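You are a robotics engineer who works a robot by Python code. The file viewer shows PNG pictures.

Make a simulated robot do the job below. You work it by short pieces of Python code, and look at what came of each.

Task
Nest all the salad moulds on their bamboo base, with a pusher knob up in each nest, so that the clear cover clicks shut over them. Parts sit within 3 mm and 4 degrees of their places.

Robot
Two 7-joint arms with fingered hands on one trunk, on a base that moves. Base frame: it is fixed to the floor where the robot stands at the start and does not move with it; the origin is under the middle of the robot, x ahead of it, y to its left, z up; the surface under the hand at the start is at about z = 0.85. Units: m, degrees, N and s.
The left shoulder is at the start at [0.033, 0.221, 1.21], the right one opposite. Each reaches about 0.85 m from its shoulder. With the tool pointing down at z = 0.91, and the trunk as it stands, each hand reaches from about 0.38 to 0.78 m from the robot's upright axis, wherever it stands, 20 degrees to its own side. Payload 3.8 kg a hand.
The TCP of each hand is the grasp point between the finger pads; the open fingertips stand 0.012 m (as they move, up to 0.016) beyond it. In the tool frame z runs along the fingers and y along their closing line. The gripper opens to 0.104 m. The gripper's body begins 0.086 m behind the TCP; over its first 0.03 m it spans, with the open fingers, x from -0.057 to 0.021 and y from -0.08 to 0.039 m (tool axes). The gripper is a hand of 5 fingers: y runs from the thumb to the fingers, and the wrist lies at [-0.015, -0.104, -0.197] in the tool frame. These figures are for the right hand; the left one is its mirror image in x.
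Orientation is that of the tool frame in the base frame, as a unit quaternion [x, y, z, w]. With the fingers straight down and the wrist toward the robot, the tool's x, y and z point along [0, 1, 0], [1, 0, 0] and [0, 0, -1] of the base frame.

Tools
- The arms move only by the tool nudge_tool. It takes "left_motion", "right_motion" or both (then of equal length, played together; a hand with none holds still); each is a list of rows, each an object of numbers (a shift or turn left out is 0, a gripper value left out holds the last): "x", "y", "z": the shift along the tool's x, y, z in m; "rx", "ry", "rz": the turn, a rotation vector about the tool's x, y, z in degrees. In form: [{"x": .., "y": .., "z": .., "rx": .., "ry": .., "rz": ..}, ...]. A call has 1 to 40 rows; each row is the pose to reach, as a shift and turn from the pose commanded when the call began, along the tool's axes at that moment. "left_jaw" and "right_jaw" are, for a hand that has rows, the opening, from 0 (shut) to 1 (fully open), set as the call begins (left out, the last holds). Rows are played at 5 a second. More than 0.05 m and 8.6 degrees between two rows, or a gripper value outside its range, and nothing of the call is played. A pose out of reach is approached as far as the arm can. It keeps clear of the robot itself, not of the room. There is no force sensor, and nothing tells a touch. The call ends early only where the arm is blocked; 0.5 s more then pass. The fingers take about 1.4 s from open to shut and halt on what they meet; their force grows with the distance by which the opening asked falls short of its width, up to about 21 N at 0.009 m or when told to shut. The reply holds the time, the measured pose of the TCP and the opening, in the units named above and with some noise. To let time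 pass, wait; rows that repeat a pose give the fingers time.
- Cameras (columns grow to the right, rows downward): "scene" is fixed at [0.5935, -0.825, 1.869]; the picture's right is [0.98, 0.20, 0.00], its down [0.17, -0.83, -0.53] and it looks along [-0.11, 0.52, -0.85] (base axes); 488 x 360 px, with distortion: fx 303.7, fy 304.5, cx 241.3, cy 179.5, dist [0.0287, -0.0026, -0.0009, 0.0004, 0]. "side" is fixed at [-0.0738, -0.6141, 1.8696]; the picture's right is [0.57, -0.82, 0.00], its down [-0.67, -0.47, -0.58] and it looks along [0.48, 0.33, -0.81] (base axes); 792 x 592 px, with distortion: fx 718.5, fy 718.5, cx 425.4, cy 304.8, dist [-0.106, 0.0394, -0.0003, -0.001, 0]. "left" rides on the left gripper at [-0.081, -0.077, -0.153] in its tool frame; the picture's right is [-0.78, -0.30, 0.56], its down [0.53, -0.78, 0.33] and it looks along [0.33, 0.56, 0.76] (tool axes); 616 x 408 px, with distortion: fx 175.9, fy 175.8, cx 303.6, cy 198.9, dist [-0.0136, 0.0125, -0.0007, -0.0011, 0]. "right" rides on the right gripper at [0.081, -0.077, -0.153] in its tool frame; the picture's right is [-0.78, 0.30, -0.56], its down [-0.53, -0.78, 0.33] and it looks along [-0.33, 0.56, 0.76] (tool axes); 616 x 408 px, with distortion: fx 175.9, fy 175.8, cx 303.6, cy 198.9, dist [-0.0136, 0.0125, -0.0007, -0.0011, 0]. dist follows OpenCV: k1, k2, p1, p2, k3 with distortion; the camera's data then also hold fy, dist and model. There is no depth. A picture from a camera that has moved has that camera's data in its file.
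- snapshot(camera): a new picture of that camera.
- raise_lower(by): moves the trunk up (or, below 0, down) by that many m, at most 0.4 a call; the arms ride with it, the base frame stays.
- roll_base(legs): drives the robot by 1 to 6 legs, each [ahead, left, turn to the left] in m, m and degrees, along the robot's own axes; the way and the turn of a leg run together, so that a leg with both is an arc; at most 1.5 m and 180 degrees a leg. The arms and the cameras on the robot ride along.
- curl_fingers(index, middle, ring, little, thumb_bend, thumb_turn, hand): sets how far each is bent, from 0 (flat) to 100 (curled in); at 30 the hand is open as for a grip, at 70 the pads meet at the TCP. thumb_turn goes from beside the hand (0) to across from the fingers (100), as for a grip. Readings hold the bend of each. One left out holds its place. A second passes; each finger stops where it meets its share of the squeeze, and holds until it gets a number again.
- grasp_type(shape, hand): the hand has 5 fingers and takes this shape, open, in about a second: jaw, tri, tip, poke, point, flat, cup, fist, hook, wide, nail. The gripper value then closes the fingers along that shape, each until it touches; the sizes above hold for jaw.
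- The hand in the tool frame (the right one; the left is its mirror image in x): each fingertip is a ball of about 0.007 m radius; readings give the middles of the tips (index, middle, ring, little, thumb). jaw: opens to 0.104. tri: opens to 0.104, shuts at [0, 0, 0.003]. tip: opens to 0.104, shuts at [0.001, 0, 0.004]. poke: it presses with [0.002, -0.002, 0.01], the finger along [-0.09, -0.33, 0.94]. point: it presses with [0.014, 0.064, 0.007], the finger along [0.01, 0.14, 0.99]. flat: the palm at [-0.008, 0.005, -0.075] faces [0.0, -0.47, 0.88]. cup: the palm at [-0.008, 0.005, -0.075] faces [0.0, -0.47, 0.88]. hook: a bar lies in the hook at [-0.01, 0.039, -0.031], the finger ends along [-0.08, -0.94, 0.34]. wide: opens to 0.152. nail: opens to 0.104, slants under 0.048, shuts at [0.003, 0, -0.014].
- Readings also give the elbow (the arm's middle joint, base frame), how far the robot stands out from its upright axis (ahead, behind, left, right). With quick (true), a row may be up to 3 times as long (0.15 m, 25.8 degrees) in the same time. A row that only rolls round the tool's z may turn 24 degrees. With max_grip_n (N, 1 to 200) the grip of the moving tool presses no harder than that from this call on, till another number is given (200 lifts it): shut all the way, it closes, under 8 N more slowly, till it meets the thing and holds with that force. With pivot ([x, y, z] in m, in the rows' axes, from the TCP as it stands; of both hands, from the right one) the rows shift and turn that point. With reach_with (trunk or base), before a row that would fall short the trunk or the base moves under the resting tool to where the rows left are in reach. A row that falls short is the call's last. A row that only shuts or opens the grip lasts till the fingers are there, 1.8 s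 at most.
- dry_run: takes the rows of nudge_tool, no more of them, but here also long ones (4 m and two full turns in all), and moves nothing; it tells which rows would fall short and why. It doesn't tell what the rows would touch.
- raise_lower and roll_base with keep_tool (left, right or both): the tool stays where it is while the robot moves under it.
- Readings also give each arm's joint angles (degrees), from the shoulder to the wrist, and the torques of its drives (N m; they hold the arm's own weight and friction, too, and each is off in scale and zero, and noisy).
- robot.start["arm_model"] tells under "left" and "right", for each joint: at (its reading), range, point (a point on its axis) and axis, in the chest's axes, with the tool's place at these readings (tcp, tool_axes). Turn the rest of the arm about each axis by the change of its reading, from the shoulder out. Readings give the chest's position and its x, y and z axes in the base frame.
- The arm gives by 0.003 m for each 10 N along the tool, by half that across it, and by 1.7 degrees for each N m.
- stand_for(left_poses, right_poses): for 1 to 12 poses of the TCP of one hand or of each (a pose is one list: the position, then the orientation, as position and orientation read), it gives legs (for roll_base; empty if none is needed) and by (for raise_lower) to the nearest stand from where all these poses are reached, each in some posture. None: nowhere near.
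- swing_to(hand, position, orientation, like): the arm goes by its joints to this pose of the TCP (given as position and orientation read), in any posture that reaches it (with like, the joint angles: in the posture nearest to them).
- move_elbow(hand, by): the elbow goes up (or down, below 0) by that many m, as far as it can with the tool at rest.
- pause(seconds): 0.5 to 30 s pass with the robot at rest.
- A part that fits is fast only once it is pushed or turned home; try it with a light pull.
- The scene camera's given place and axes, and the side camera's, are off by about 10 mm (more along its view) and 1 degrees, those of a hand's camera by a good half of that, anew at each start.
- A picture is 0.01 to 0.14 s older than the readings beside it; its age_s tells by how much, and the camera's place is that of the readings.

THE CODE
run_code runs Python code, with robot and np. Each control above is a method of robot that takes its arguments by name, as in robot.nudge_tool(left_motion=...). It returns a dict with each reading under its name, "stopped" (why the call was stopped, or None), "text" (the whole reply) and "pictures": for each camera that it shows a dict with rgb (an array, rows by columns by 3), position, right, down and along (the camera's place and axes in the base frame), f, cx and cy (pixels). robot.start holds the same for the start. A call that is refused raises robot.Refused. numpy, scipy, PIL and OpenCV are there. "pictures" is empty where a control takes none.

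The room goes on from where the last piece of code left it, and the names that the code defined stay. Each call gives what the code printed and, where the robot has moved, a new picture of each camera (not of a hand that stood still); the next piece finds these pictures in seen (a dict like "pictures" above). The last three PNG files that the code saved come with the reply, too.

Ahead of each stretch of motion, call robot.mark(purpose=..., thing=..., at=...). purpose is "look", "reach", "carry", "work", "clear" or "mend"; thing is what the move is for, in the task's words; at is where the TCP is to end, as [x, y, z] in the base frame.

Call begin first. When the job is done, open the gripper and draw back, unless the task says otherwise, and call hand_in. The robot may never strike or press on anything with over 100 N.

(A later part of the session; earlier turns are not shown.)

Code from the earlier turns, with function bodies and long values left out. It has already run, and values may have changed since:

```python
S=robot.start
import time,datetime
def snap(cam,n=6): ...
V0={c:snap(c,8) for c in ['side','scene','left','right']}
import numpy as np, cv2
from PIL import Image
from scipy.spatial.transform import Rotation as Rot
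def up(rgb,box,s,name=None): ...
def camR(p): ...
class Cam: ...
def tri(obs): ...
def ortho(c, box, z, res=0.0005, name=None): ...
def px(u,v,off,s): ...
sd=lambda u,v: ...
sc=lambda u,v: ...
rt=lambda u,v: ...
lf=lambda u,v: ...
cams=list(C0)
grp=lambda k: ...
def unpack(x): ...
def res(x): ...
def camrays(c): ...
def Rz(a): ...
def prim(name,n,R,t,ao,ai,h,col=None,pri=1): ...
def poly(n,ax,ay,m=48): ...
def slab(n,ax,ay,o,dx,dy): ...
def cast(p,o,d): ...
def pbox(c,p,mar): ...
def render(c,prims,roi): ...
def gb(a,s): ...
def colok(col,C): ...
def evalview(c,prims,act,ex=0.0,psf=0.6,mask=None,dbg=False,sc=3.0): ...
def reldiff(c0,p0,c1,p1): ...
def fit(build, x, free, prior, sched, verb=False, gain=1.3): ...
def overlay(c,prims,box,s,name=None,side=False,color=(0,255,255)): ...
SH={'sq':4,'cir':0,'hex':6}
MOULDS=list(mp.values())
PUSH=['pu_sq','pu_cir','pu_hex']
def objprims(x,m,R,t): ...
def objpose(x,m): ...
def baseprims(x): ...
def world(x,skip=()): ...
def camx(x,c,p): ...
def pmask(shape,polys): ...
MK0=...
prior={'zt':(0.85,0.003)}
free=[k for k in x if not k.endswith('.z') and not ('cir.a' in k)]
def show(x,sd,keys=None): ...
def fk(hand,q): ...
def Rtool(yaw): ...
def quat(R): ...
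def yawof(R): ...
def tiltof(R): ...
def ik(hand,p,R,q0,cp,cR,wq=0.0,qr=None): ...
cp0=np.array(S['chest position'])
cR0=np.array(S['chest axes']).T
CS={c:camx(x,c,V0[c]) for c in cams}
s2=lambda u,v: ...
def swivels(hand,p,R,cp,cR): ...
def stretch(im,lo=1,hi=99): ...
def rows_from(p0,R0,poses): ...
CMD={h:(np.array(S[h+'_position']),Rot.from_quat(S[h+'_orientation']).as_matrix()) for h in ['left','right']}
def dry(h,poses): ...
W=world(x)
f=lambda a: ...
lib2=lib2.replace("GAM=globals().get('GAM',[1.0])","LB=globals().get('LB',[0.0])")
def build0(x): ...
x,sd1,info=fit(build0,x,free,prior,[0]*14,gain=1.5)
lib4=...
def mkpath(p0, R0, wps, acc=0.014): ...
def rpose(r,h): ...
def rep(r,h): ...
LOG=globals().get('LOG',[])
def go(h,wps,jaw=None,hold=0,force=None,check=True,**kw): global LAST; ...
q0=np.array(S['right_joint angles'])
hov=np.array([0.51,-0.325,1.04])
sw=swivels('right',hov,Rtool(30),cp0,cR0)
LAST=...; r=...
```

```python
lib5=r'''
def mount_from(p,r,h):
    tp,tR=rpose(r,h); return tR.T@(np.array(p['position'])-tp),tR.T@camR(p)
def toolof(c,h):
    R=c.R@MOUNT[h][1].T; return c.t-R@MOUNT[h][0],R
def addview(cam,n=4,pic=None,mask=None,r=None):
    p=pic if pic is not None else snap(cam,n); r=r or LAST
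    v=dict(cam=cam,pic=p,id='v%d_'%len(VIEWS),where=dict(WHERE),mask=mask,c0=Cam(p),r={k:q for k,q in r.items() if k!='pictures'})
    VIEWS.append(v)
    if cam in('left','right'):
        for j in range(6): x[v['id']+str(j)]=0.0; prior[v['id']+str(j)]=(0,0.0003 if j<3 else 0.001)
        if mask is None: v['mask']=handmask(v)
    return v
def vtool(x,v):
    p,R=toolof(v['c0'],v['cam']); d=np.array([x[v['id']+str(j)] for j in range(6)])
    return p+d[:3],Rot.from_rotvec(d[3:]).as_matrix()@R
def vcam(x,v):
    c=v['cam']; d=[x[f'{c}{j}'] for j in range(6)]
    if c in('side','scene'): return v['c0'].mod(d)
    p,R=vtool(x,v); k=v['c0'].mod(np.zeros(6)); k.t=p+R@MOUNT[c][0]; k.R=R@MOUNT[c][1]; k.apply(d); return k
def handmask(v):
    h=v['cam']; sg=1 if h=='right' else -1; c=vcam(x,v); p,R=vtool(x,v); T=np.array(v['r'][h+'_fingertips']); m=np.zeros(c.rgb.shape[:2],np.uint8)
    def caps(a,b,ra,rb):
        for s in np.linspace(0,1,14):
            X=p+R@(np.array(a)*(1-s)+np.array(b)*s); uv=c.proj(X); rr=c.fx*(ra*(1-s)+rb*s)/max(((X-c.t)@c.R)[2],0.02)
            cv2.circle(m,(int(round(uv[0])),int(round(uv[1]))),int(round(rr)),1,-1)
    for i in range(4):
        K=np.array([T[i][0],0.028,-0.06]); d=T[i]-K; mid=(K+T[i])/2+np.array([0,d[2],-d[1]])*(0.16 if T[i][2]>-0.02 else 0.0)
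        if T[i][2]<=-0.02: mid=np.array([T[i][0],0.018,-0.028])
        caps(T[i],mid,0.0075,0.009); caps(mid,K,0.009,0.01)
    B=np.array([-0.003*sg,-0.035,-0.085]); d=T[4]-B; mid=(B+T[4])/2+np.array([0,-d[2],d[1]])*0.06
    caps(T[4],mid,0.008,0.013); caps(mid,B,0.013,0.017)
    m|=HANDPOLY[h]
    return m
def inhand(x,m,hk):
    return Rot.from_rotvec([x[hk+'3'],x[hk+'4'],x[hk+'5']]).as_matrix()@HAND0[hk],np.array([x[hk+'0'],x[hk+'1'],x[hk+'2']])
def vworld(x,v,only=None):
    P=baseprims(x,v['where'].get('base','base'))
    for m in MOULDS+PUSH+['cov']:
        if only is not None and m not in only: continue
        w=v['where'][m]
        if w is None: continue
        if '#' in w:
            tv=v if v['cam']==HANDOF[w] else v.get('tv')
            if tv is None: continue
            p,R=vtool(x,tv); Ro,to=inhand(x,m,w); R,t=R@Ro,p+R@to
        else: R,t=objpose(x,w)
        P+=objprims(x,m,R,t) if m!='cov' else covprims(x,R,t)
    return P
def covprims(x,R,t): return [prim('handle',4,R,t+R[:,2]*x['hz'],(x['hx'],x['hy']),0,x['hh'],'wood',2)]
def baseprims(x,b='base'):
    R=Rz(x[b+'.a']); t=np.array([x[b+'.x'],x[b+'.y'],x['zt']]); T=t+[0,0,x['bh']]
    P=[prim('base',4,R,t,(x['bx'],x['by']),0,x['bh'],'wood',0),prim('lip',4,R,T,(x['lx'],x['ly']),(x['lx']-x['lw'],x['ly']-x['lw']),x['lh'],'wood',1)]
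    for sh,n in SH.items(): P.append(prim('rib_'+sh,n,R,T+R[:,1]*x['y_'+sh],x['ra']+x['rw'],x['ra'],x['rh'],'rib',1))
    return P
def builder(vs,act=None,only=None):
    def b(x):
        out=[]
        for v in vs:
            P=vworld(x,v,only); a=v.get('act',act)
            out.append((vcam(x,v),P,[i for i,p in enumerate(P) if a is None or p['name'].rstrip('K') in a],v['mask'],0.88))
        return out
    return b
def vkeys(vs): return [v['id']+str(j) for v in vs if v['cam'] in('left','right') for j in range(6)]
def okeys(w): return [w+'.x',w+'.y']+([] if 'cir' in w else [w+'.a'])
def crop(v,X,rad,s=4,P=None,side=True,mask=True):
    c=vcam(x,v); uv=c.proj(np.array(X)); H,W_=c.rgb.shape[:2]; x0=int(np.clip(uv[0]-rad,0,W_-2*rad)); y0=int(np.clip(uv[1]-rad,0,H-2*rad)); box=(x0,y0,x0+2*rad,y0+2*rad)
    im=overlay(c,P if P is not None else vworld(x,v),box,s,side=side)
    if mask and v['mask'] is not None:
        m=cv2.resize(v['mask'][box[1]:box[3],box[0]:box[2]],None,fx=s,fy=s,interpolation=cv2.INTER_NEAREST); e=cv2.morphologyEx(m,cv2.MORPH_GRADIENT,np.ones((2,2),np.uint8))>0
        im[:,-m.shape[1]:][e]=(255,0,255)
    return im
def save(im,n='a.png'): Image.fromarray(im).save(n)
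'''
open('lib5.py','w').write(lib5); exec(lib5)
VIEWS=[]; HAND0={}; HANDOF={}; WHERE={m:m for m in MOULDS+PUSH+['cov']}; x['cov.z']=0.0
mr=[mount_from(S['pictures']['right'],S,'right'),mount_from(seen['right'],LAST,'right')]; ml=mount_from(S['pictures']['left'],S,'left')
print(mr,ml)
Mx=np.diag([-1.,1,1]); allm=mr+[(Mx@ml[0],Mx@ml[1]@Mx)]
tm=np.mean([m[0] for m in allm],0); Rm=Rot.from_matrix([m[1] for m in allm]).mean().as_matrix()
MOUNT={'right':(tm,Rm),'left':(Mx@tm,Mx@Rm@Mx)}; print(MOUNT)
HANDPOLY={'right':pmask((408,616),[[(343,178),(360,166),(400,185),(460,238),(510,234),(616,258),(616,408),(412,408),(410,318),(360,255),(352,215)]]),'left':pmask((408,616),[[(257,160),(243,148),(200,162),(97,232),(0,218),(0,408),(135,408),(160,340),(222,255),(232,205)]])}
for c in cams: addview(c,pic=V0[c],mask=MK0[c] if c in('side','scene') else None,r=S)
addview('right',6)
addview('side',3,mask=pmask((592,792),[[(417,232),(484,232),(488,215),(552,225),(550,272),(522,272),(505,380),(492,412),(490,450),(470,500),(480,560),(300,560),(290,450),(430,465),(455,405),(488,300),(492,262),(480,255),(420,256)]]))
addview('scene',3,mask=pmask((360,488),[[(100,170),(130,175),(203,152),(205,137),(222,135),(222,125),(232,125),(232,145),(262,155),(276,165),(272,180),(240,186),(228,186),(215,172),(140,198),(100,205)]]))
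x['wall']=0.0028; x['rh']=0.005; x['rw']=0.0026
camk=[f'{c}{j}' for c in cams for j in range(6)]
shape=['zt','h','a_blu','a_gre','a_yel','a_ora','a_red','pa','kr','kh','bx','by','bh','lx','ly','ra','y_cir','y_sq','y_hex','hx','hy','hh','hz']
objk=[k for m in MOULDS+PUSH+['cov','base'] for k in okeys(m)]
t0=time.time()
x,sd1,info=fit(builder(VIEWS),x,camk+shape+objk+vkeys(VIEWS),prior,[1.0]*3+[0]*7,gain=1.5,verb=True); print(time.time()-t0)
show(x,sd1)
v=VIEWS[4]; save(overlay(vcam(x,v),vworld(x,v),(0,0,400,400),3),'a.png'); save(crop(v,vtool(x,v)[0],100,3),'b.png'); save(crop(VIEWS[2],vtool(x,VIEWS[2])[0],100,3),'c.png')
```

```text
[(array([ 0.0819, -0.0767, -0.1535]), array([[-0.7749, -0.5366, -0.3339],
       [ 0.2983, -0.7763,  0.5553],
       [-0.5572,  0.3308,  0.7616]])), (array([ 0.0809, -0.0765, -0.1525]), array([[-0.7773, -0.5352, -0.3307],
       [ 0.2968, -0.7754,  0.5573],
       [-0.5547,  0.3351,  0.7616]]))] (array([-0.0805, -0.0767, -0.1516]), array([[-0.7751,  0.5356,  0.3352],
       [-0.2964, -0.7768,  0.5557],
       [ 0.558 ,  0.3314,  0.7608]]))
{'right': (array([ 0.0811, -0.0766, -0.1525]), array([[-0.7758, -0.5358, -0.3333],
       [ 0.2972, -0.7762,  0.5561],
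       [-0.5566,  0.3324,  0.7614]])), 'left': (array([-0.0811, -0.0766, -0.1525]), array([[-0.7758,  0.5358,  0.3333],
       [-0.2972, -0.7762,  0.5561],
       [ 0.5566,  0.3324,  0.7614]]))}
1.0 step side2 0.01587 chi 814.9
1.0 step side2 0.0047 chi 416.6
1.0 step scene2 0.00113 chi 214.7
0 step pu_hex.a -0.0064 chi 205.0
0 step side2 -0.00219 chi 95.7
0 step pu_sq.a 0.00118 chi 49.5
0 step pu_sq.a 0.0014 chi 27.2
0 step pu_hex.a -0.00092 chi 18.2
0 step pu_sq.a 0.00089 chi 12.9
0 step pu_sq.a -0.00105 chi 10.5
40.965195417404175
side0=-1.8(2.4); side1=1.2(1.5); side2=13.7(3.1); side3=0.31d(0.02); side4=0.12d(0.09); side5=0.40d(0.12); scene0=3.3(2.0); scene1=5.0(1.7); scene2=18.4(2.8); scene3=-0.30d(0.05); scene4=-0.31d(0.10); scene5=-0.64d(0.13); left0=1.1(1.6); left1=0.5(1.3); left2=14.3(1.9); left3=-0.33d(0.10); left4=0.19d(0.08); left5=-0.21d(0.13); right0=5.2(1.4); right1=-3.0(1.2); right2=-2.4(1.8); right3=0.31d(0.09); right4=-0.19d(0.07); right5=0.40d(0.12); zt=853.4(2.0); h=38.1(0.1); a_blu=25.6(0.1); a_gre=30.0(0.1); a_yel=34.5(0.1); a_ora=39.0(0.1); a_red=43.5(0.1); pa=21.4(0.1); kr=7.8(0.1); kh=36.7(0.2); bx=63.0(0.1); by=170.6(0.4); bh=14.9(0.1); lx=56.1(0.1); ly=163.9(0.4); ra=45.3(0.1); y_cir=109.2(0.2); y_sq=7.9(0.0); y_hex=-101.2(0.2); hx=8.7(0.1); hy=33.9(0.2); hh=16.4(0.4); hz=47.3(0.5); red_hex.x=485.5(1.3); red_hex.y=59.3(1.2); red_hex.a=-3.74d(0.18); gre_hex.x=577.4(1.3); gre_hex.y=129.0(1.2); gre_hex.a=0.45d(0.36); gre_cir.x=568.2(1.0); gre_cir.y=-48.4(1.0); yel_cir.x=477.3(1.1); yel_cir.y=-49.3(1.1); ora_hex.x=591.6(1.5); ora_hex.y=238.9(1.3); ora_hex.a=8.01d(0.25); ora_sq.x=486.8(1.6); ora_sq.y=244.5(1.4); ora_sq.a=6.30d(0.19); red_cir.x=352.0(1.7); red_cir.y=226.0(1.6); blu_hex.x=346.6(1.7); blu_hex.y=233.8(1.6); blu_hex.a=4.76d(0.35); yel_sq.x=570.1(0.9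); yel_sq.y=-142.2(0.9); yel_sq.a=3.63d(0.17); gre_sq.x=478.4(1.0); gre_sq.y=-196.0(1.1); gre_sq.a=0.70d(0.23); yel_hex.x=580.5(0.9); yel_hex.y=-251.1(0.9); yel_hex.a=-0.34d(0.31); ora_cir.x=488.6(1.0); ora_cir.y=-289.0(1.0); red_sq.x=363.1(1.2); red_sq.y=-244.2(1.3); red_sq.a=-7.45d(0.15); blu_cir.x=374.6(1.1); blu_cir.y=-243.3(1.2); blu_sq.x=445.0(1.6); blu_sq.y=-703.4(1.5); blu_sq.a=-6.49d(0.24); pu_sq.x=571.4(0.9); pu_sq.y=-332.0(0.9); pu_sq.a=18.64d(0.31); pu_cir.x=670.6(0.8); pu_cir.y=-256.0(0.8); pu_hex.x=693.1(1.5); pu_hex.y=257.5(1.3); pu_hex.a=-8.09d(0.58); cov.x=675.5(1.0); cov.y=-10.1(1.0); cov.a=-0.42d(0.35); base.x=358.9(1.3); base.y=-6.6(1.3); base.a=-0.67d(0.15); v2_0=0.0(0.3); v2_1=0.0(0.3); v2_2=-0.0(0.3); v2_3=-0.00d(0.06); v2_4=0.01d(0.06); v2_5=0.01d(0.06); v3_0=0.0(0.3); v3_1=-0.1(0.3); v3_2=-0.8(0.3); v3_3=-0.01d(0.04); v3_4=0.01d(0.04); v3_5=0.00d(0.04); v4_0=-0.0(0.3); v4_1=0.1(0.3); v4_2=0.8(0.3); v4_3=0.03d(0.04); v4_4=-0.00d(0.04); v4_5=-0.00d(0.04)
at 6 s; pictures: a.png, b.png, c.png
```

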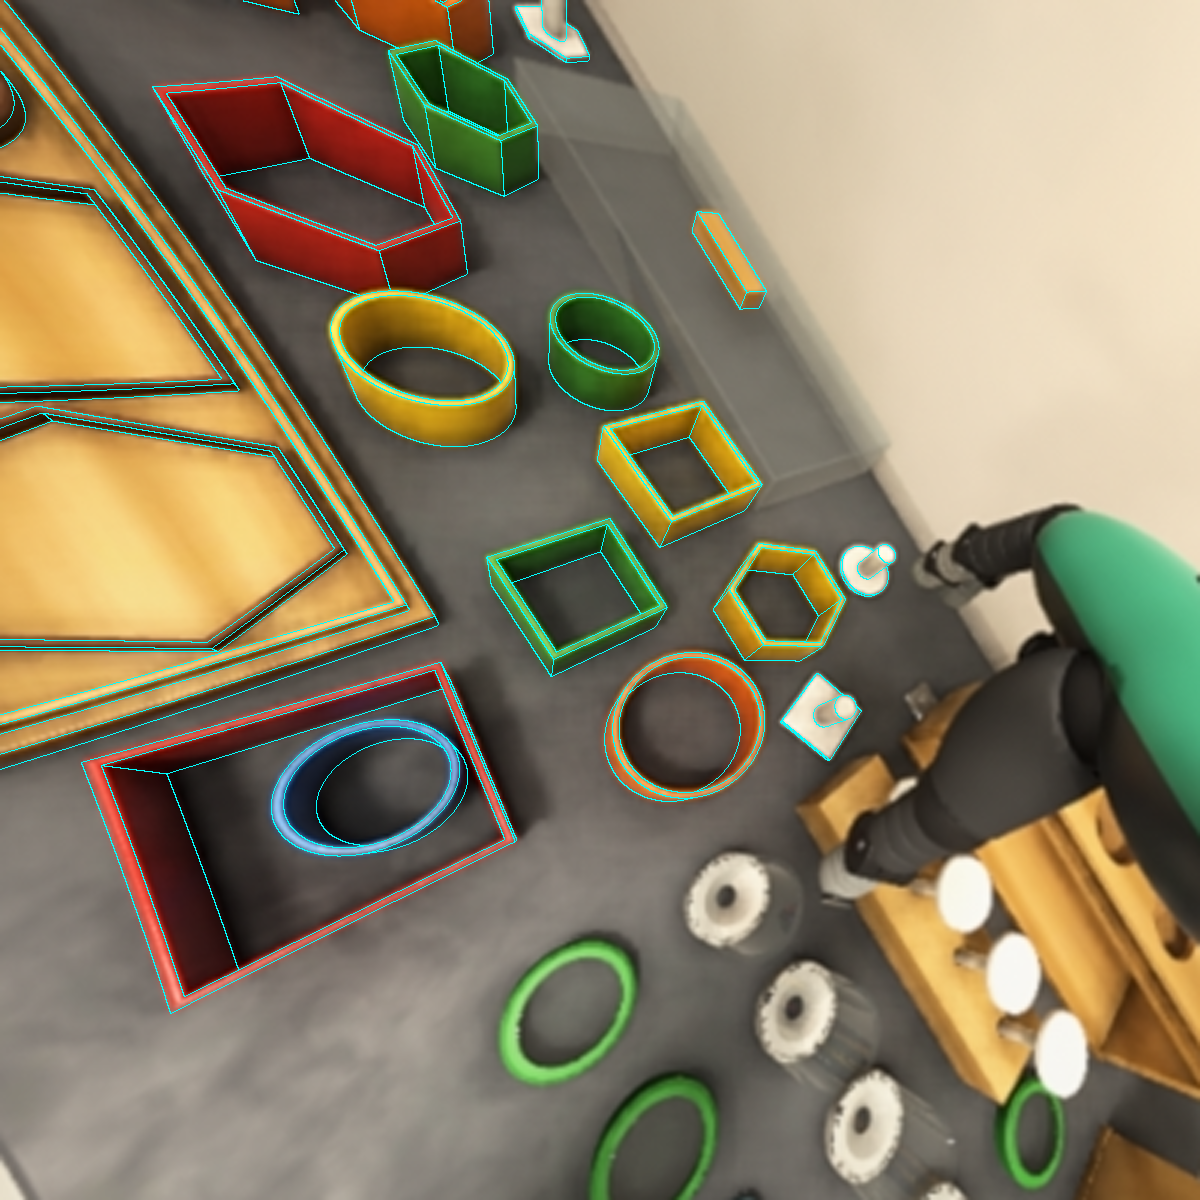

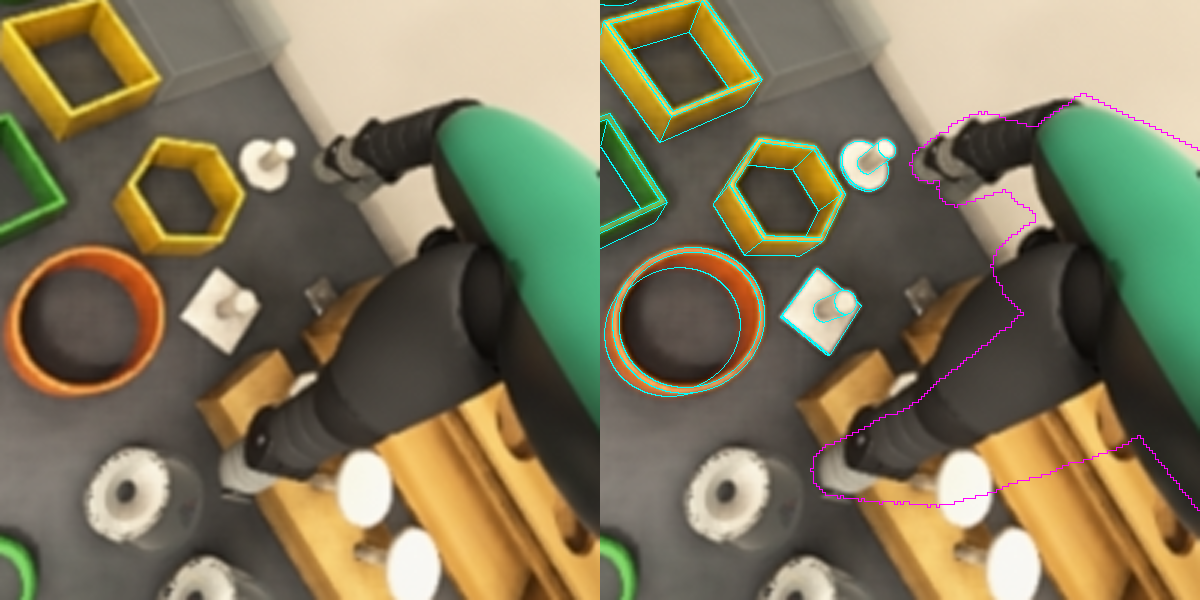

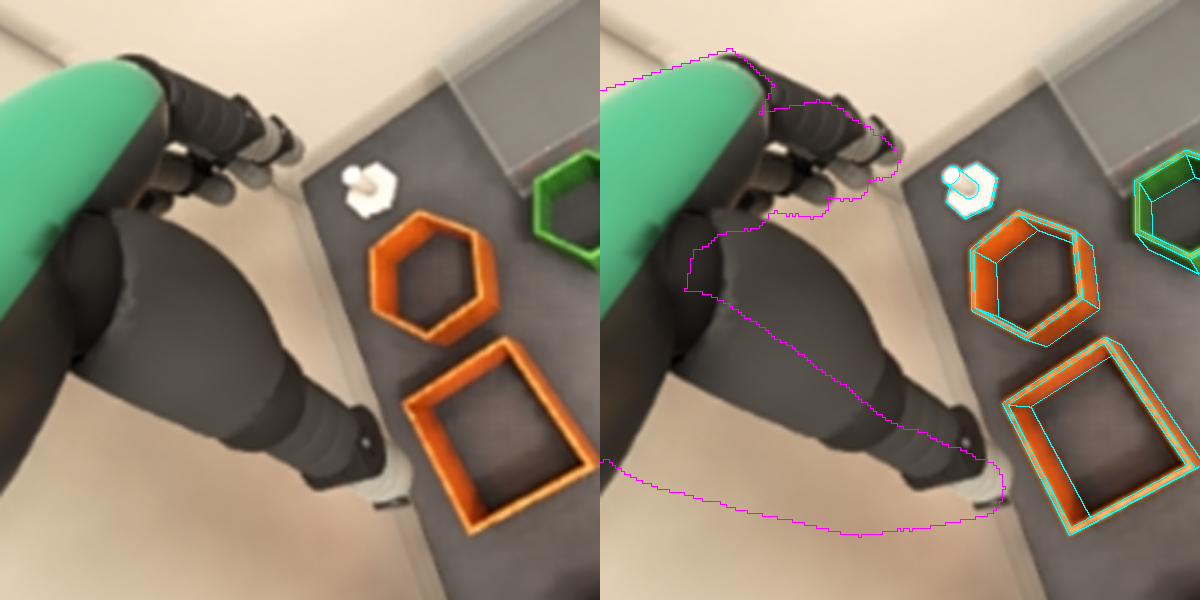

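```python
lib5=lib5.replace("B=np.array([-0.003*sg,-0.035,-0.085]); d=T[4]-B; mid=(B+T[4])/2+np.array([0,-d[2],d[1]])*0.06","B=np.array([-0.003*sg,-0.016,-0.088]); d=T[4]-B; mid=(B+T[4])/2+np.array([0,-d[2],d[1]])*0.02").replace("caps(T[4],mid,0.008,0.013); caps(mid,B,0.013,0.017)","caps(T[4],mid,0.009,0.014); caps(mid,B,0.015,0.018)").replace("K=np.array([T[i][0],0.028,-0.06])","K=np.array([T[i][0],0.036,-0.062])").replace("0.0003 if j<3 else 0.001","0.0006 if j<3 else 0.0015")
open('lib5.py','w').write(lib5); exec(lib5)
for k in vkeys(VIEWS): prior[k]=(0,0.0006 if k[-1] in '012' else 0.0015)
cr=vcam(x,VIEWS[4]); cs_=vcam(x,VIEWS[5]); cc=vcam(x,VIEWS[6])
for k,(a,b,c_) in {'plunger2':((386,366),(486,642),(964,893)),'plunger1':((298,317),(497,583),None),'rackNL':((346,180),(590,572),None)}.items():
    o=[(cs_,s2(*a)),(cc,sc(*b))]+([(cr,px(*c_,(0,0),3))] if c_ else []); X,e=tri(o); print(k,X,np.round(e,1).tolist())
print('block',cr.onz(px(878,770,(0,0),3),0.888),cr.onz(px(818,822,(0,0),3),0.888))
p=np.array([x['pu_sq.x'],x['pu_sq.y'],0.962]); Rg=Rtool(35); p=p+Rg@[0.001,0,0]
r=go('right',[(p+[0,0,0.025],Rg,0.035,0.02),(p,Rg,0.02,0)],jaw=0.040)
print(r['right_fingertips'],r['right_bend'])
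v=addview('right',6); print(toolof(v['c0'],'right')[0])
save(crop(v,p-[0,0,0.07],90,4))
```

```text
plunger2 [ 0.5466 -0.4477  0.939 ] [[0.0, -0.3], [-0.3, 0.1], [-0.0, -0.4]]
plunger1 [ 0.546  -0.3959  0.941 ] [[-0.1, -0.2], [-0.1, 0.1]]
rackNL [ 0.6186 -0.3813  0.9671] [[0.3, 0.4], [0.1, -0.2]]
block [ 0.5684 -0.3787  0.888 ] [ 0.5177 -0.3778  0.888 ]
t=7.7 right stopped=None p=[ 0.5701 -0.3333  0.9619] yaw=34.82 tilt=[0.15 0.05] err_mm=[-0.8 -2.1 -0.1] err_deg=[ 0.15  0.05 -0.18] w=0.0397 q=[40, 44, -14, 85, 65, -79, -26] elbow=[0.1805, -0.4224, 1.0555]
[[0.0089, 0.0268, 0.0032], [-0.0083, 0.0265, 0.0037], [-0.0248, -0.007, -0.0549], [-0.0364, -0.0075, -0.0624], [-0.0001, -0.0282, 0.003]] [55.0, 55.0, 95.0, 96.0, 55.0, 100.0]
[ 0.5711 -0.3323  0.9617]
at 8 s; pictures: scene, right, side, a.png
```

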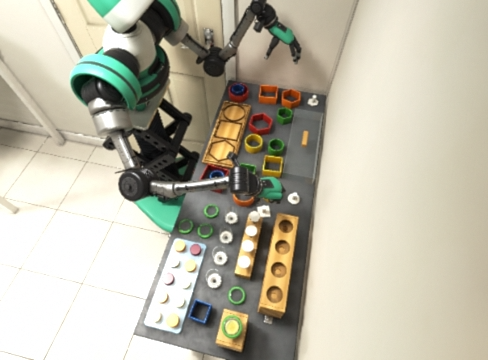

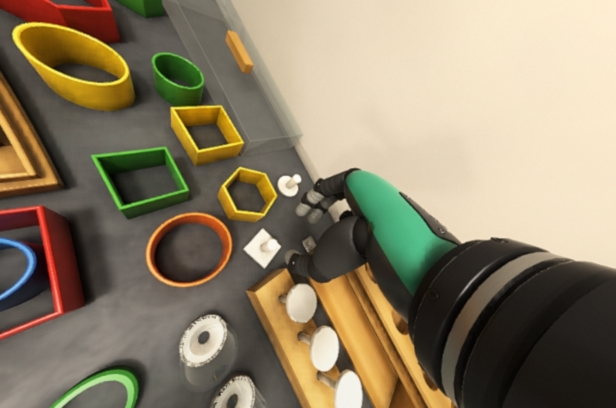

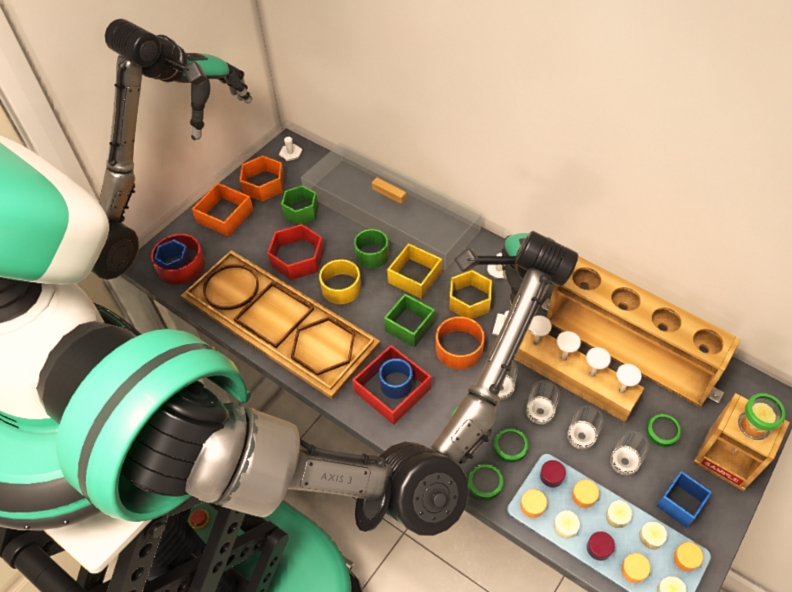

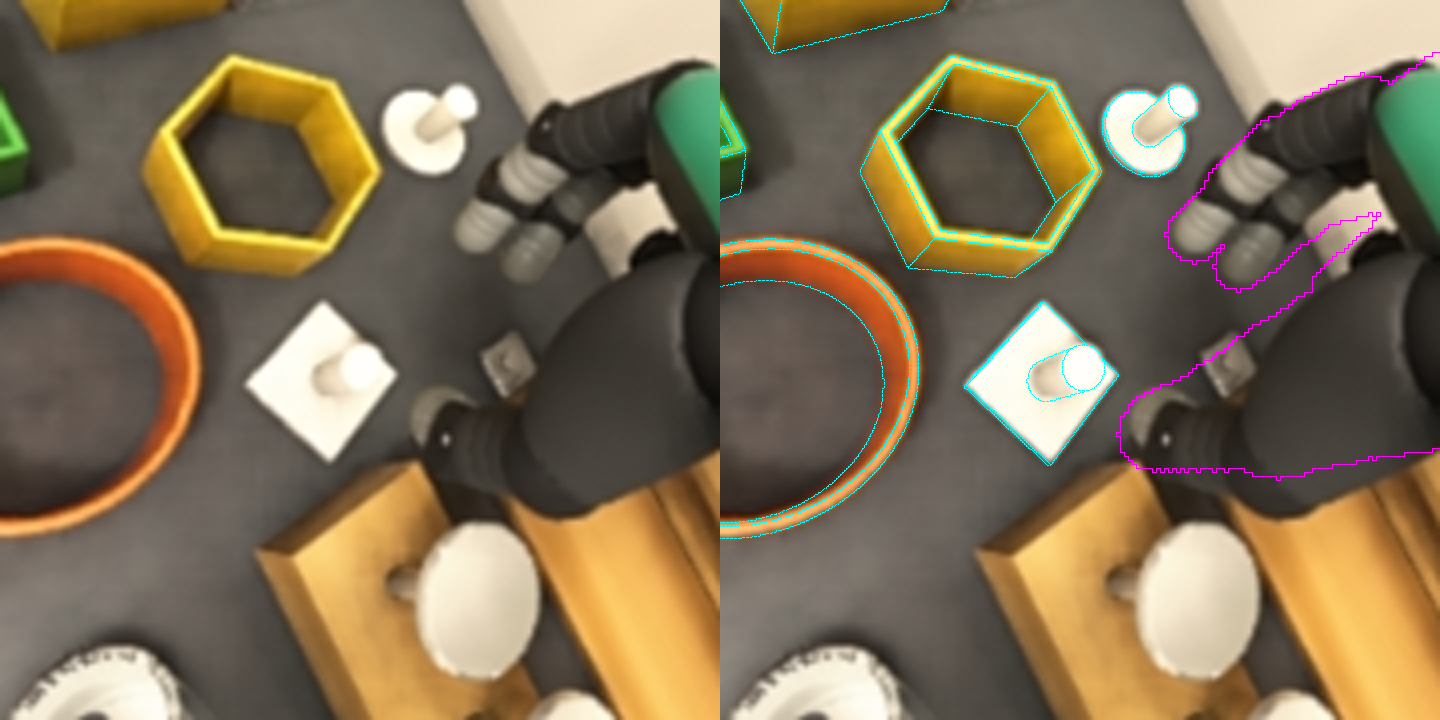

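```python
t0=time.time()
x,sd1,info=fit(builder(VIEWS),x,camk+shape+objk+vkeys(VIEWS)+['wall'],prior,[0]*8,gain=1.6,verb=True); print(time.time()-t0)
show(x,sd1,camk+shape+['wall']+vkeys(VIEWS)+okeys('pu_sq')+okeys('base'))
print(vtool(x,VIEWS[-1])[0],CMD['right'][0])
```

```text
0 step side2 -0.0023 chi 155.3
0 step gre_sq.a 0.00127 chi 98.0
0 step pu_hex.a 0.00151 chi 63.0
0 step pu_hex.a -0.00063 chi 51.6
0 step gre_hex.a -0.00064 chi 56.4
0 step v7_3 0.00064 chi 57.3
0 step v7_3 0.00053 chi 55.0
0 step pu_hex.a -0.00096 chi 43.9
40.0256073474884
side0=-2.7(2.5); side1=2.3(1.6); side2=11.7(3.3); side3=0.33d(0.02); side4=0.12d(0.09); side5=0.38d(0.12); scene0=2.4(2.2); scene1=3.7(1.8); scene2=16.9(3.1); scene3=-0.34d(0.05); scene4=-0.32d(0.10); scene5=-0.68d(0.13); left0=0.5(1.7); left1=2.2(1.5); left2=13.6(2.0); left3=-0.29d(0.12); left4=0.18d(0.10); left5=-0.25d(0.14); right0=4.6(1.5); right1=-2.5(1.3); right2=-3.8(1.9); right3=0.37d(0.09); right4=-0.19d(0.07); right5=0.41d(0.12); zt=853.3(2.1); h=37.9(0.1); a_blu=25.8(0.1); a_gre=30.2(0.1); a_yel=34.7(0.1); a_ora=39.2(0.1); a_red=43.7(0.1); pa=21.5(0.1); kr=7.8(0.1); kh=36.9(0.2); bx=63.1(0.2); by=170.9(0.4); bh=14.9(0.1); lx=56.2(0.1); ly=164.2(0.4); ra=45.4(0.1); y_cir=109.0(0.3); y_sq=7.8(0.0); y_hex=-101.4(0.2); hx=8.7(0.1); hy=34.0(0.2); hh=16.3(0.4); hz=47.5(0.4); wall=3.1(0.0); v2_0=0.0(0.6); v2_1=0.1(0.6); v2_2=-0.2(0.6); v2_3=-0.01d(0.08); v2_4=0.01d(0.08); v2_5=0.01d(0.08); v3_0=0.1(0.5); v3_1=-0.3(0.5); v3_2=-0.9(0.4); v3_3=-0.02d(0.05); v3_4=0.10d(0.05); v3_5=-0.00d(0.05); v4_0=0.0(0.4); v4_1=0.4(0.4); v4_2=0.8(0.4); v4_3=-0.05d(0.05); v4_4=0.01d(0.05); v4_5=-0.02d(0.05); v7_0=-0.2(0.4); v7_1=-0.2(0.4); v7_2=0.2(0.4); v7_3=0.15d(0.05); v7_4=-0.07d(0.05); v7_5=0.02d(0.05); pu_sq.x=570.5(1.2); pu_sq.y=-331.6(1.2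); pu_sq.a=18.66d(0.25); base.x=357.4(1.5); base.y=-5.9(1.4); base.a=-0.68d(0.14)
[ 0.5709 -0.3325  0.9618] [ 0.5709 -0.3312  0.962 ]
at 8 s; pictures: none, as the robot has not moved
```

```python
p=np.array([0.5705,-0.3306,0.883])
r=go('right',[(p,Rg,0.018,0)])
v=addview('right',4); va=v; print(toolof(v['c0'],'right')[0])
c=vcam(x,v); print('knob in tool',vtool(x,v)[1].T@(np.array([x['pu_sq.x'],x['pu_sq.y'],0.89])-vtool(x,v)[0]))
r=go('right',None,jaw=0,force=5); print(r['right_fingertips'],r['right_bend'])
v=addview('right',4)
save(np.vstack([crop(va,p,60,5),crop(v,p,60,5)]))
```

```text
t=9.4 right stopped=None p=[ 0.5706 -0.3309  0.882 ] yaw=34.82 tilt=[0.15 0.05] err_mm=[ 0.1 -0.3 -1. ] err_deg=[ 0.15  0.05 -0.18] w=0.0399 q=[34, 42, -15, 80, 64, -70, -31] elbow=[0.1673, -0.4121, 1.0301]
[ 0.5704 -0.3311  0.8824]
knob in tool [-0.0005 -0.0002 -0.0076]
t=11.1 right stopped=None p=[ 0.5707 -0.331   0.8822] yaw=34.82 tilt=[0.15 0.05] err_mm=[ 0.2 -0.4 -0.8] err_deg=[ 0.15  0.05 -0.18] w=0.0093 q=[34, 42, -15, 80, 64, -70, -31] elbow=[0.1673, -0.4121, 1.0301]
[[0.0093, 0.0078, 0.0034], [-0.0096, 0.0114, 0.0036], [-0.0248, -0.007, -0.0549], [-0.0364, -0.0075, -0.0624], [-0.0001, -0.0165, 0.0033]] [68.0, 67.0, 95.0, 96.0, 64.0, 100.0]
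at 11 s; pictures: scene, right, side, a.png
```

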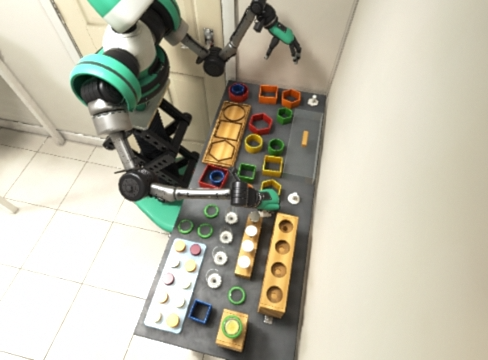

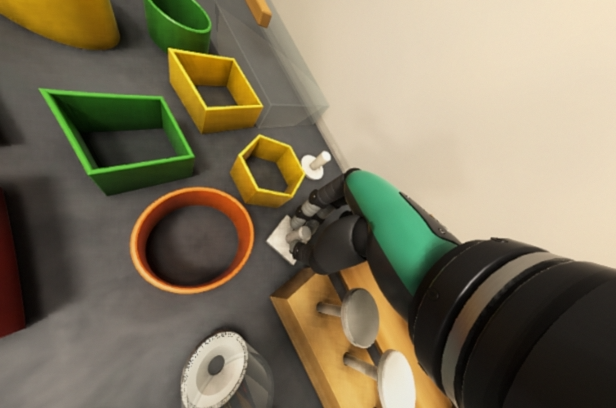

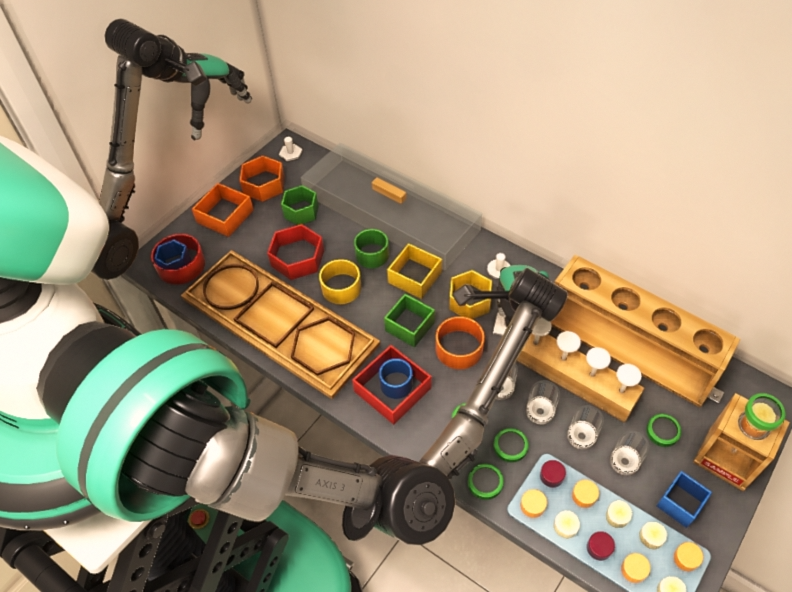

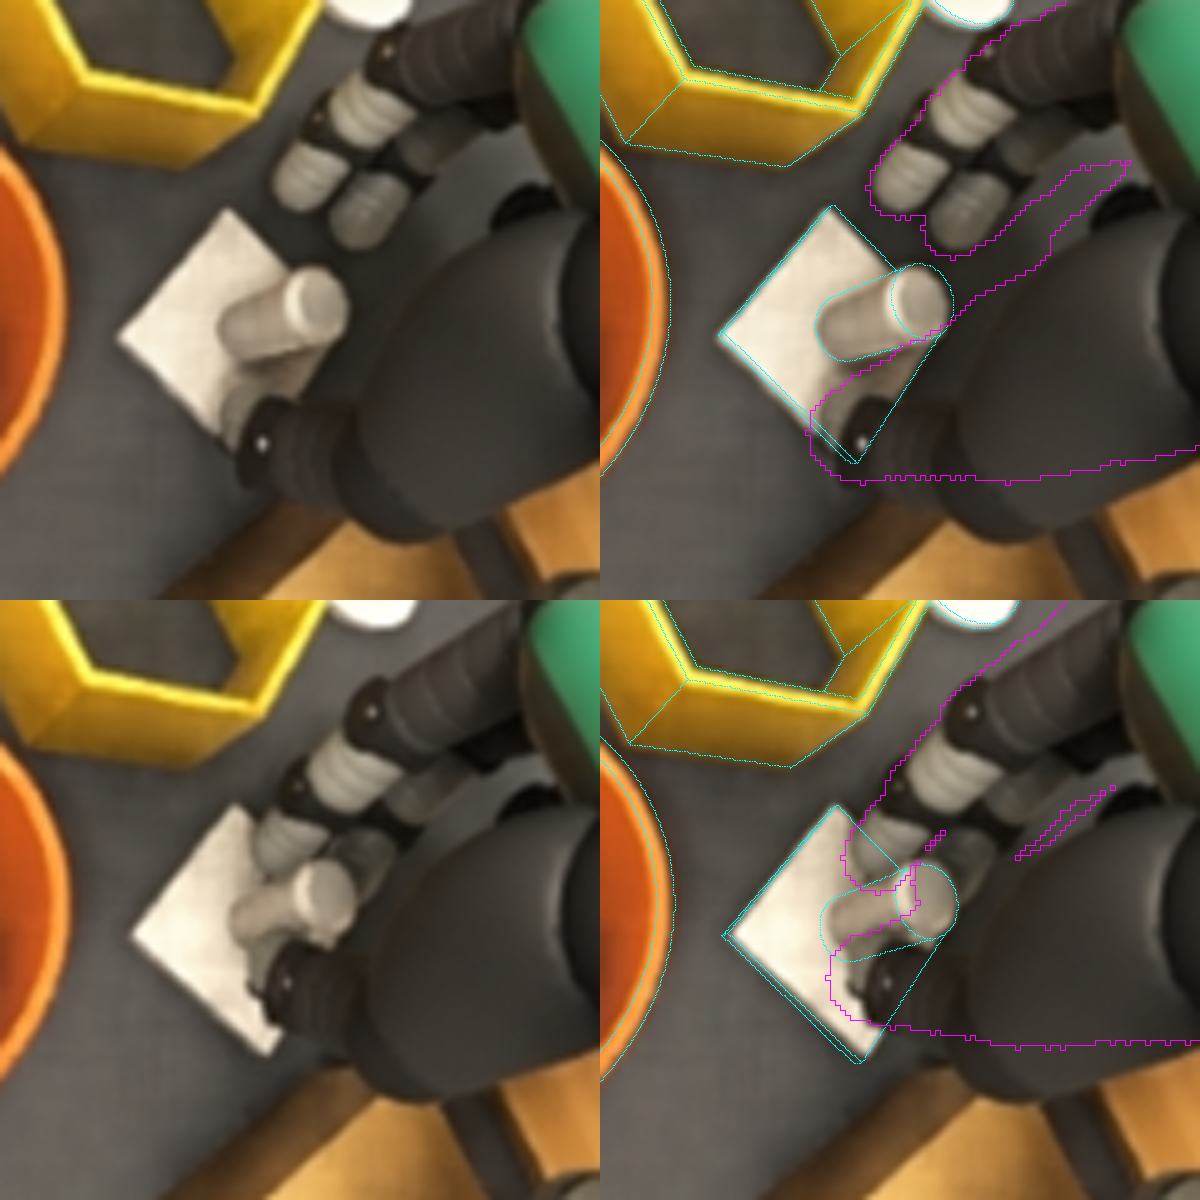

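```python
print(toolof(va['c0'],'right'),toolof(v['c0'],'right'), np.degrees(Rot.from_matrix(v['c0'].R@va['c0'].R.T).as_rotvec()))
lib6=r'''
def handmask(v):
    h=v['cam']; sg=1 if h=='right' else -1; c=vcam(x,v); p,R=vtool(x,v); T=np.array(v['r'][h+'_fingertips']); S4=4
    m=np.zeros(c.rgb.shape[:2],np.uint8); tips=m.copy()
    def caps(m,a,b,ra,rb):
        for s in np.linspace(0,1,14):
            X=p+R@(np.array(a)*(1-s)+np.array(b)*s); uv=c.proj(X); rr=c.fx*(ra*(1-s)+rb*s)/max(((X-c.t)@c.R)[2],0.02)
            cv2.circle(m,(int(round(uv[0]*16)),int(round(uv[1]*16))),int(round(rr*16)),1,-1,8,4)
    for i in range(2):
        K=np.array([T[i][0],0.036,-0.062]); d=T[i]-K; mid=(K+T[i])/2+np.array([0,d[2],-d[1]])*0.16
        caps(m,T[i],mid,0.010,0.013); caps(m,mid,K,0.013,0.014)
        if i==0: caps(tips,T[i],mid,0.0055,0.006)
    B=np.array([-0.003*sg,-0.022,-0.088]); mid=(B+T[4])/2+np.array([0,-0.003,0])
    caps(m,T[4],mid,0.013,0.019); caps(m,mid,B,0.021,0.024); caps(tips,T[4],mid,0.005,0.006)
    caps(m,(-0.025*sg,0,-0.055),(-0.025*sg,0.025,-0.03),0.012,0.012)
    hsv=cv2.cvtColor(cv2.GaussianBlur(c.rgb,(0,0),0.7),cv2.COLOR_RGB2HSV).astype(float); chroma=hsv[...,1]*hsv[...,2]/255
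    fing=(chroma<16+0.12*hsv[...,2])&(hsv[...,2]<v.get('vmax',190))
    return ((m>0)&fing|(tips>0)&(chroma<45)|(HANDPOLY[h]>0)).astype(np.uint8)
def take(m,h,v):
    # the thing passes from the table into the hand, as it stood in view v
    hk=m+'#%d_'%len(HAND0); R,t=objpose(x,WHERE[m]); p,Rt=vtool(x,v)
    HAND0[hk]=Rt.T@R; HANDOF[hk]=h; to=Rt.T@(t-p)
    for j in range(6): x[hk+str(j)]=to[j] if j<3 else 0.0; prior[hk+str(j)]=(x[hk+str(j)],[0.003,0.003,0.0008,0.04,0.04,0.06][j])
    if 'cir' in m: prior[hk+'5']=(0,1e-4)
    WHERE[m]=hk; return hk
def hkeys(hk): return [hk+str(j) for j in range(6)]
def handrep(m,v,sd=None):
    hk=v['where'][m]; p,Rt=vtool(x,v); Ro,to=inhand(x,m,hk); R=Rt@Ro
    print(m,'in hand mm',np.round(to*1000,2),'rot',np.round(np.degrees([x[hk+str(j)] for j in (3,4,5)]),2),'| world',p+Rt@to,'yaw %.2f'%np.degrees(np.arctan2(R[1,0],R[0,0])),'lean(x,y)',np.round(np.degrees(R[:2,2]),2),'' if sd is None else 'sd '+str(np.round([sd[hk+str(j)]*(1000 if j<3 else 57.3) for j in range(6)],2)))
'''
open('lib6.py','w').write(lib6); exec(lib6)
lib2=lib2.replace("1-(gb(mask.astype(np.float32),ex+1.0)[Y0:Y1,X0:X1]>0.05)","1-(gb(mask.astype(np.float32),0.7*ex+0.8)[Y0:Y1,X0:X1]>0.12)").replace("return (hsv[:,1]<0.3)&(hsv[:,2]>0.5)","return (hsv[:,1]<0.38)&(hsv[:,2]>0.42)"); open('lib2.py','w').write(lib2); exec(lib2)
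for w in (va,v): w['vmax']=105; w['mask']=handmask(w)
near=['pu_sq','yel_hex','ora_cir','gre_sq','yel_sq','pu_cir','gre_cir']
x,sd,info=fit(builder([va],near),x,vkeys([va]),prior,[0]*6,gain=1.5); show(x,sd)
hk=take('pu_sq','right',va); v['where']=dict(WHERE)
x,sd,info=fit(builder([v],near),x,vkeys([v])+hkeys(hk),prior,[0.7]*5+[0]*12,gain=1.5); show(x,sd); print(info); handrep('pu_sq',v,sd); print(vtool(x,va)[0],vtool(x,v)[0])
save(np.vstack([crop(va,p,40,7),crop(v,p,40,7)]))
```

```text
(array([ 0.5704, -0.3311,  0.8824]), array([[-0.5697,  0.8218,  0.0001],
       [ 0.8218,  0.5697,  0.0023],
       [ 0.0018,  0.0014, -1.    ]])) (array([ 0.5705, -0.3311,  0.8827]), array([[-0.5695,  0.822 ,  0.0004],
       [ 0.822 ,  0.5695,  0.0024],
       [ 0.0018,  0.0017, -1.    ]])) [ 0.0062 -0.0168 -0.018 ]
v8_0=0.5(0.0); v8_1=0.2(0.0); v8_2=1.4(0.1); v8_3=-0.01d(0.02); v8_4=0.03d(0.02); v8_5=0.07d(0.01)
v9_0=0.6(0.0); v9_1=0.3(0.0); v9_2=1.3(0.1); v9_3=0.02d(0.02); v9_4=0.03d(0.02); v9_5=0.09d(0.01); pu_sq#0_0=-1.5(0.2); pu_sq#0_1=1.2(0.3); pu_sq#0_2=30.6(0.7); pu_sq#0_3=-0.37d(0.74); pu_sq#0_4=-1.40d(0.66); pu_sq#0_5=-2.01d(0.31)
[{'gre_cir': (1142, 2.1), 'yel_sq': (2711, 2.5), 'gre_sq': (3999, 2.8), 'yel_hex': (2458, 2.3), 'ora_cir': (2872, 3.7), 'pu_sq': (613, 3.4), 'pu_sqK': (159, 17.1), 'pu_cir': (279, 3.3), 'pu_cirK': (299, 4.5)}]
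pu_sq in hand mm [-1.47  1.24 30.62] rot [-0.37 -1.4  -2.01] | world [ 0.5729 -0.3312  0.8534] yaw 20.67 lean(x,y) [-1.14  0.87] sd [0.21 0.26 0.68 0.74 0.66 0.31]
[ 0.5709 -0.3309  0.8838] [ 0.5711 -0.3308  0.884 ]
at 11 s; pictures: a.png
```

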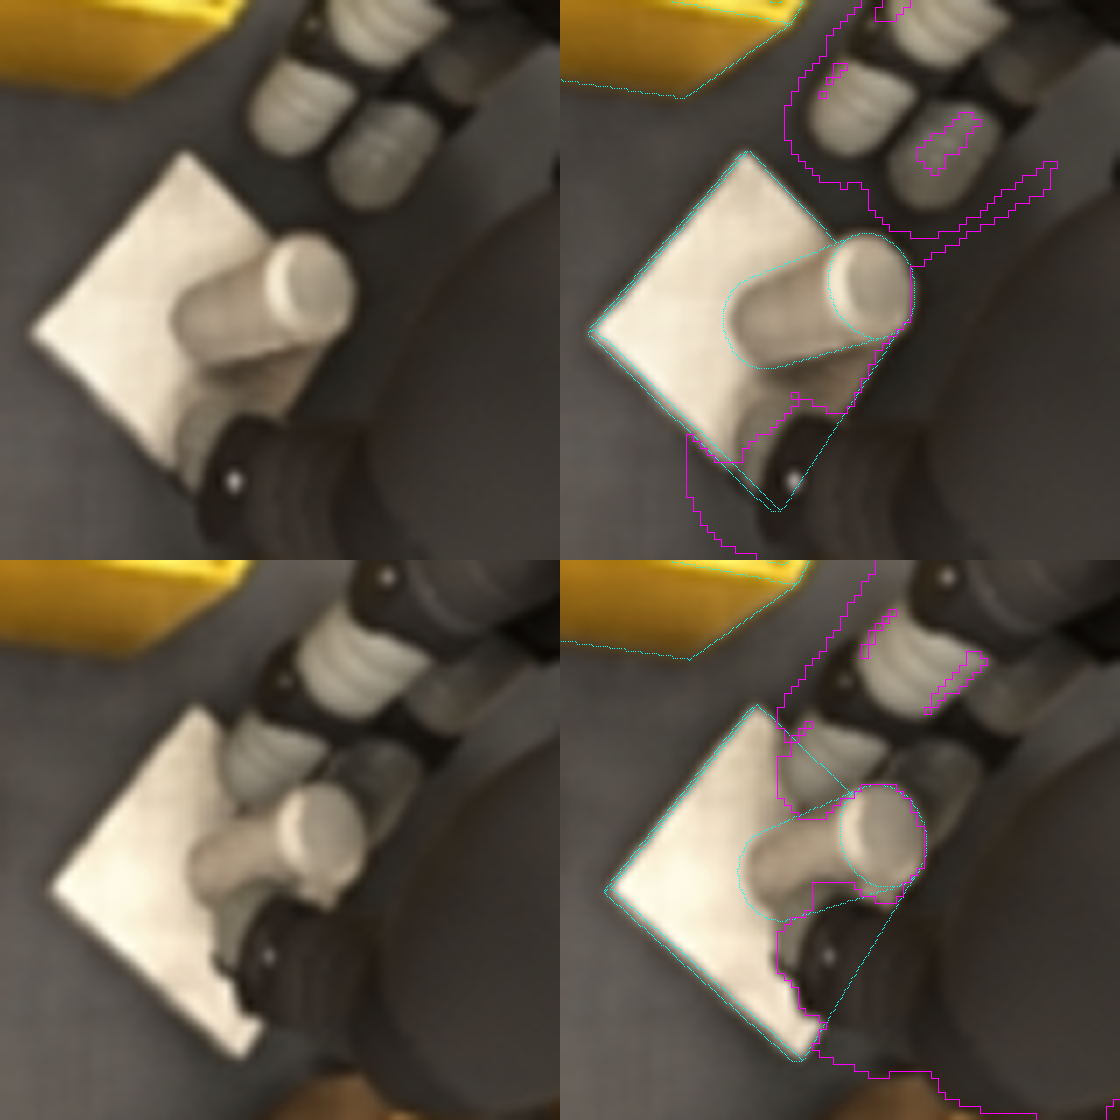

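```python
lib7=r'''
def nest(sh,b=None):
    b=b or WHERE.get('base','base'); R=Rz(x[b+'.a']); return np.array([x[b+'.x'],x[b+'.y'],x['zt']+x['bh']])+R[:,1]*x['y_'+sh],x[b+'.a']
def toolfor(m,tp,ya,yaw_pref,level=1.0):
    # tool pose that puts the held thing's bottom centre at tp with its yaw at ya (up to symmetry)
    hk=WHERE[m]; Ro,to=inhand(x,m,hk); Rw=Rtool(yaw_pref)@Ro; a=np.arctan2(Rw[1,0],Rw[0,0])
    per={'sq':np.pi/2,'hex':np.pi/3,'cov':np.pi}.get(m.split('_')[-1])
    da=0 if per is None else (ya-a+per/2)%per-per/2
    Rt=Rz(da)@Rtool(yaw_pref); z=(Rt@Ro)[:,2]; w=np.cross(z,[0,0,1.]); Rt=Rot.from_rotvec(w*level).as_matrix()@Rt
    return np.array(tp)-Rt@to,Rt
'''
open('lib7.py','w').write(lib7); exec(lib7)
N,na=nest('sq'); pt,Rt=toolfor('pu_sq',N+[0,0,0.012],na,14,level=0); print(N,pt,yawof(Rt))
robot.mark(purpose='carry',thing='square pusher',at=(pt-[0,0,0.012]).tolist())
p=CMD['right'][0]
r=go('right',[(p+[0,0,0.085],Rg,0.025,0.03),(pt+[0,0,0.055],Rt,0.045,0.035),(pt,Rt,0.02,0)])
print(r['right_fingertips'],r['left_elbow'],r['chest position'])
v=addview('right',6); v['vmax']=105; v['mask']=handmask(v)
save(crop(v,pt-[0,0,0.03],90,4))
```

```text
[0.3575 0.0019 0.8682] [0.356  0.0031 0.9108] 13.44958088897062
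t=14.8 right stopped=None p=[0.356  0.0042 0.9099] yaw=13.65 tilt=[0. 0.] err_mm=[ 0.   1.1 -0.9] err_deg=[0.  0.  0.2] w=0.0085 q=[27, 23, -55, 132, 6, -98, 48] elbow=[0.1555, -0.3109, 0.9635]
[[0.0083, 0.0083, 0.0046], [-0.0095, 0.0097, 0.0039], [-0.0249, -0.0051, -0.0627], [-0.0366, -0.0072, -0.0679], [-0.0003, -0.014, 0.0033]] [0.241, 0.2519, 1.0008] [-0.0073, -0.0004, 1.2139]
at 15 s; pictures: scene, right, side, a.png
```

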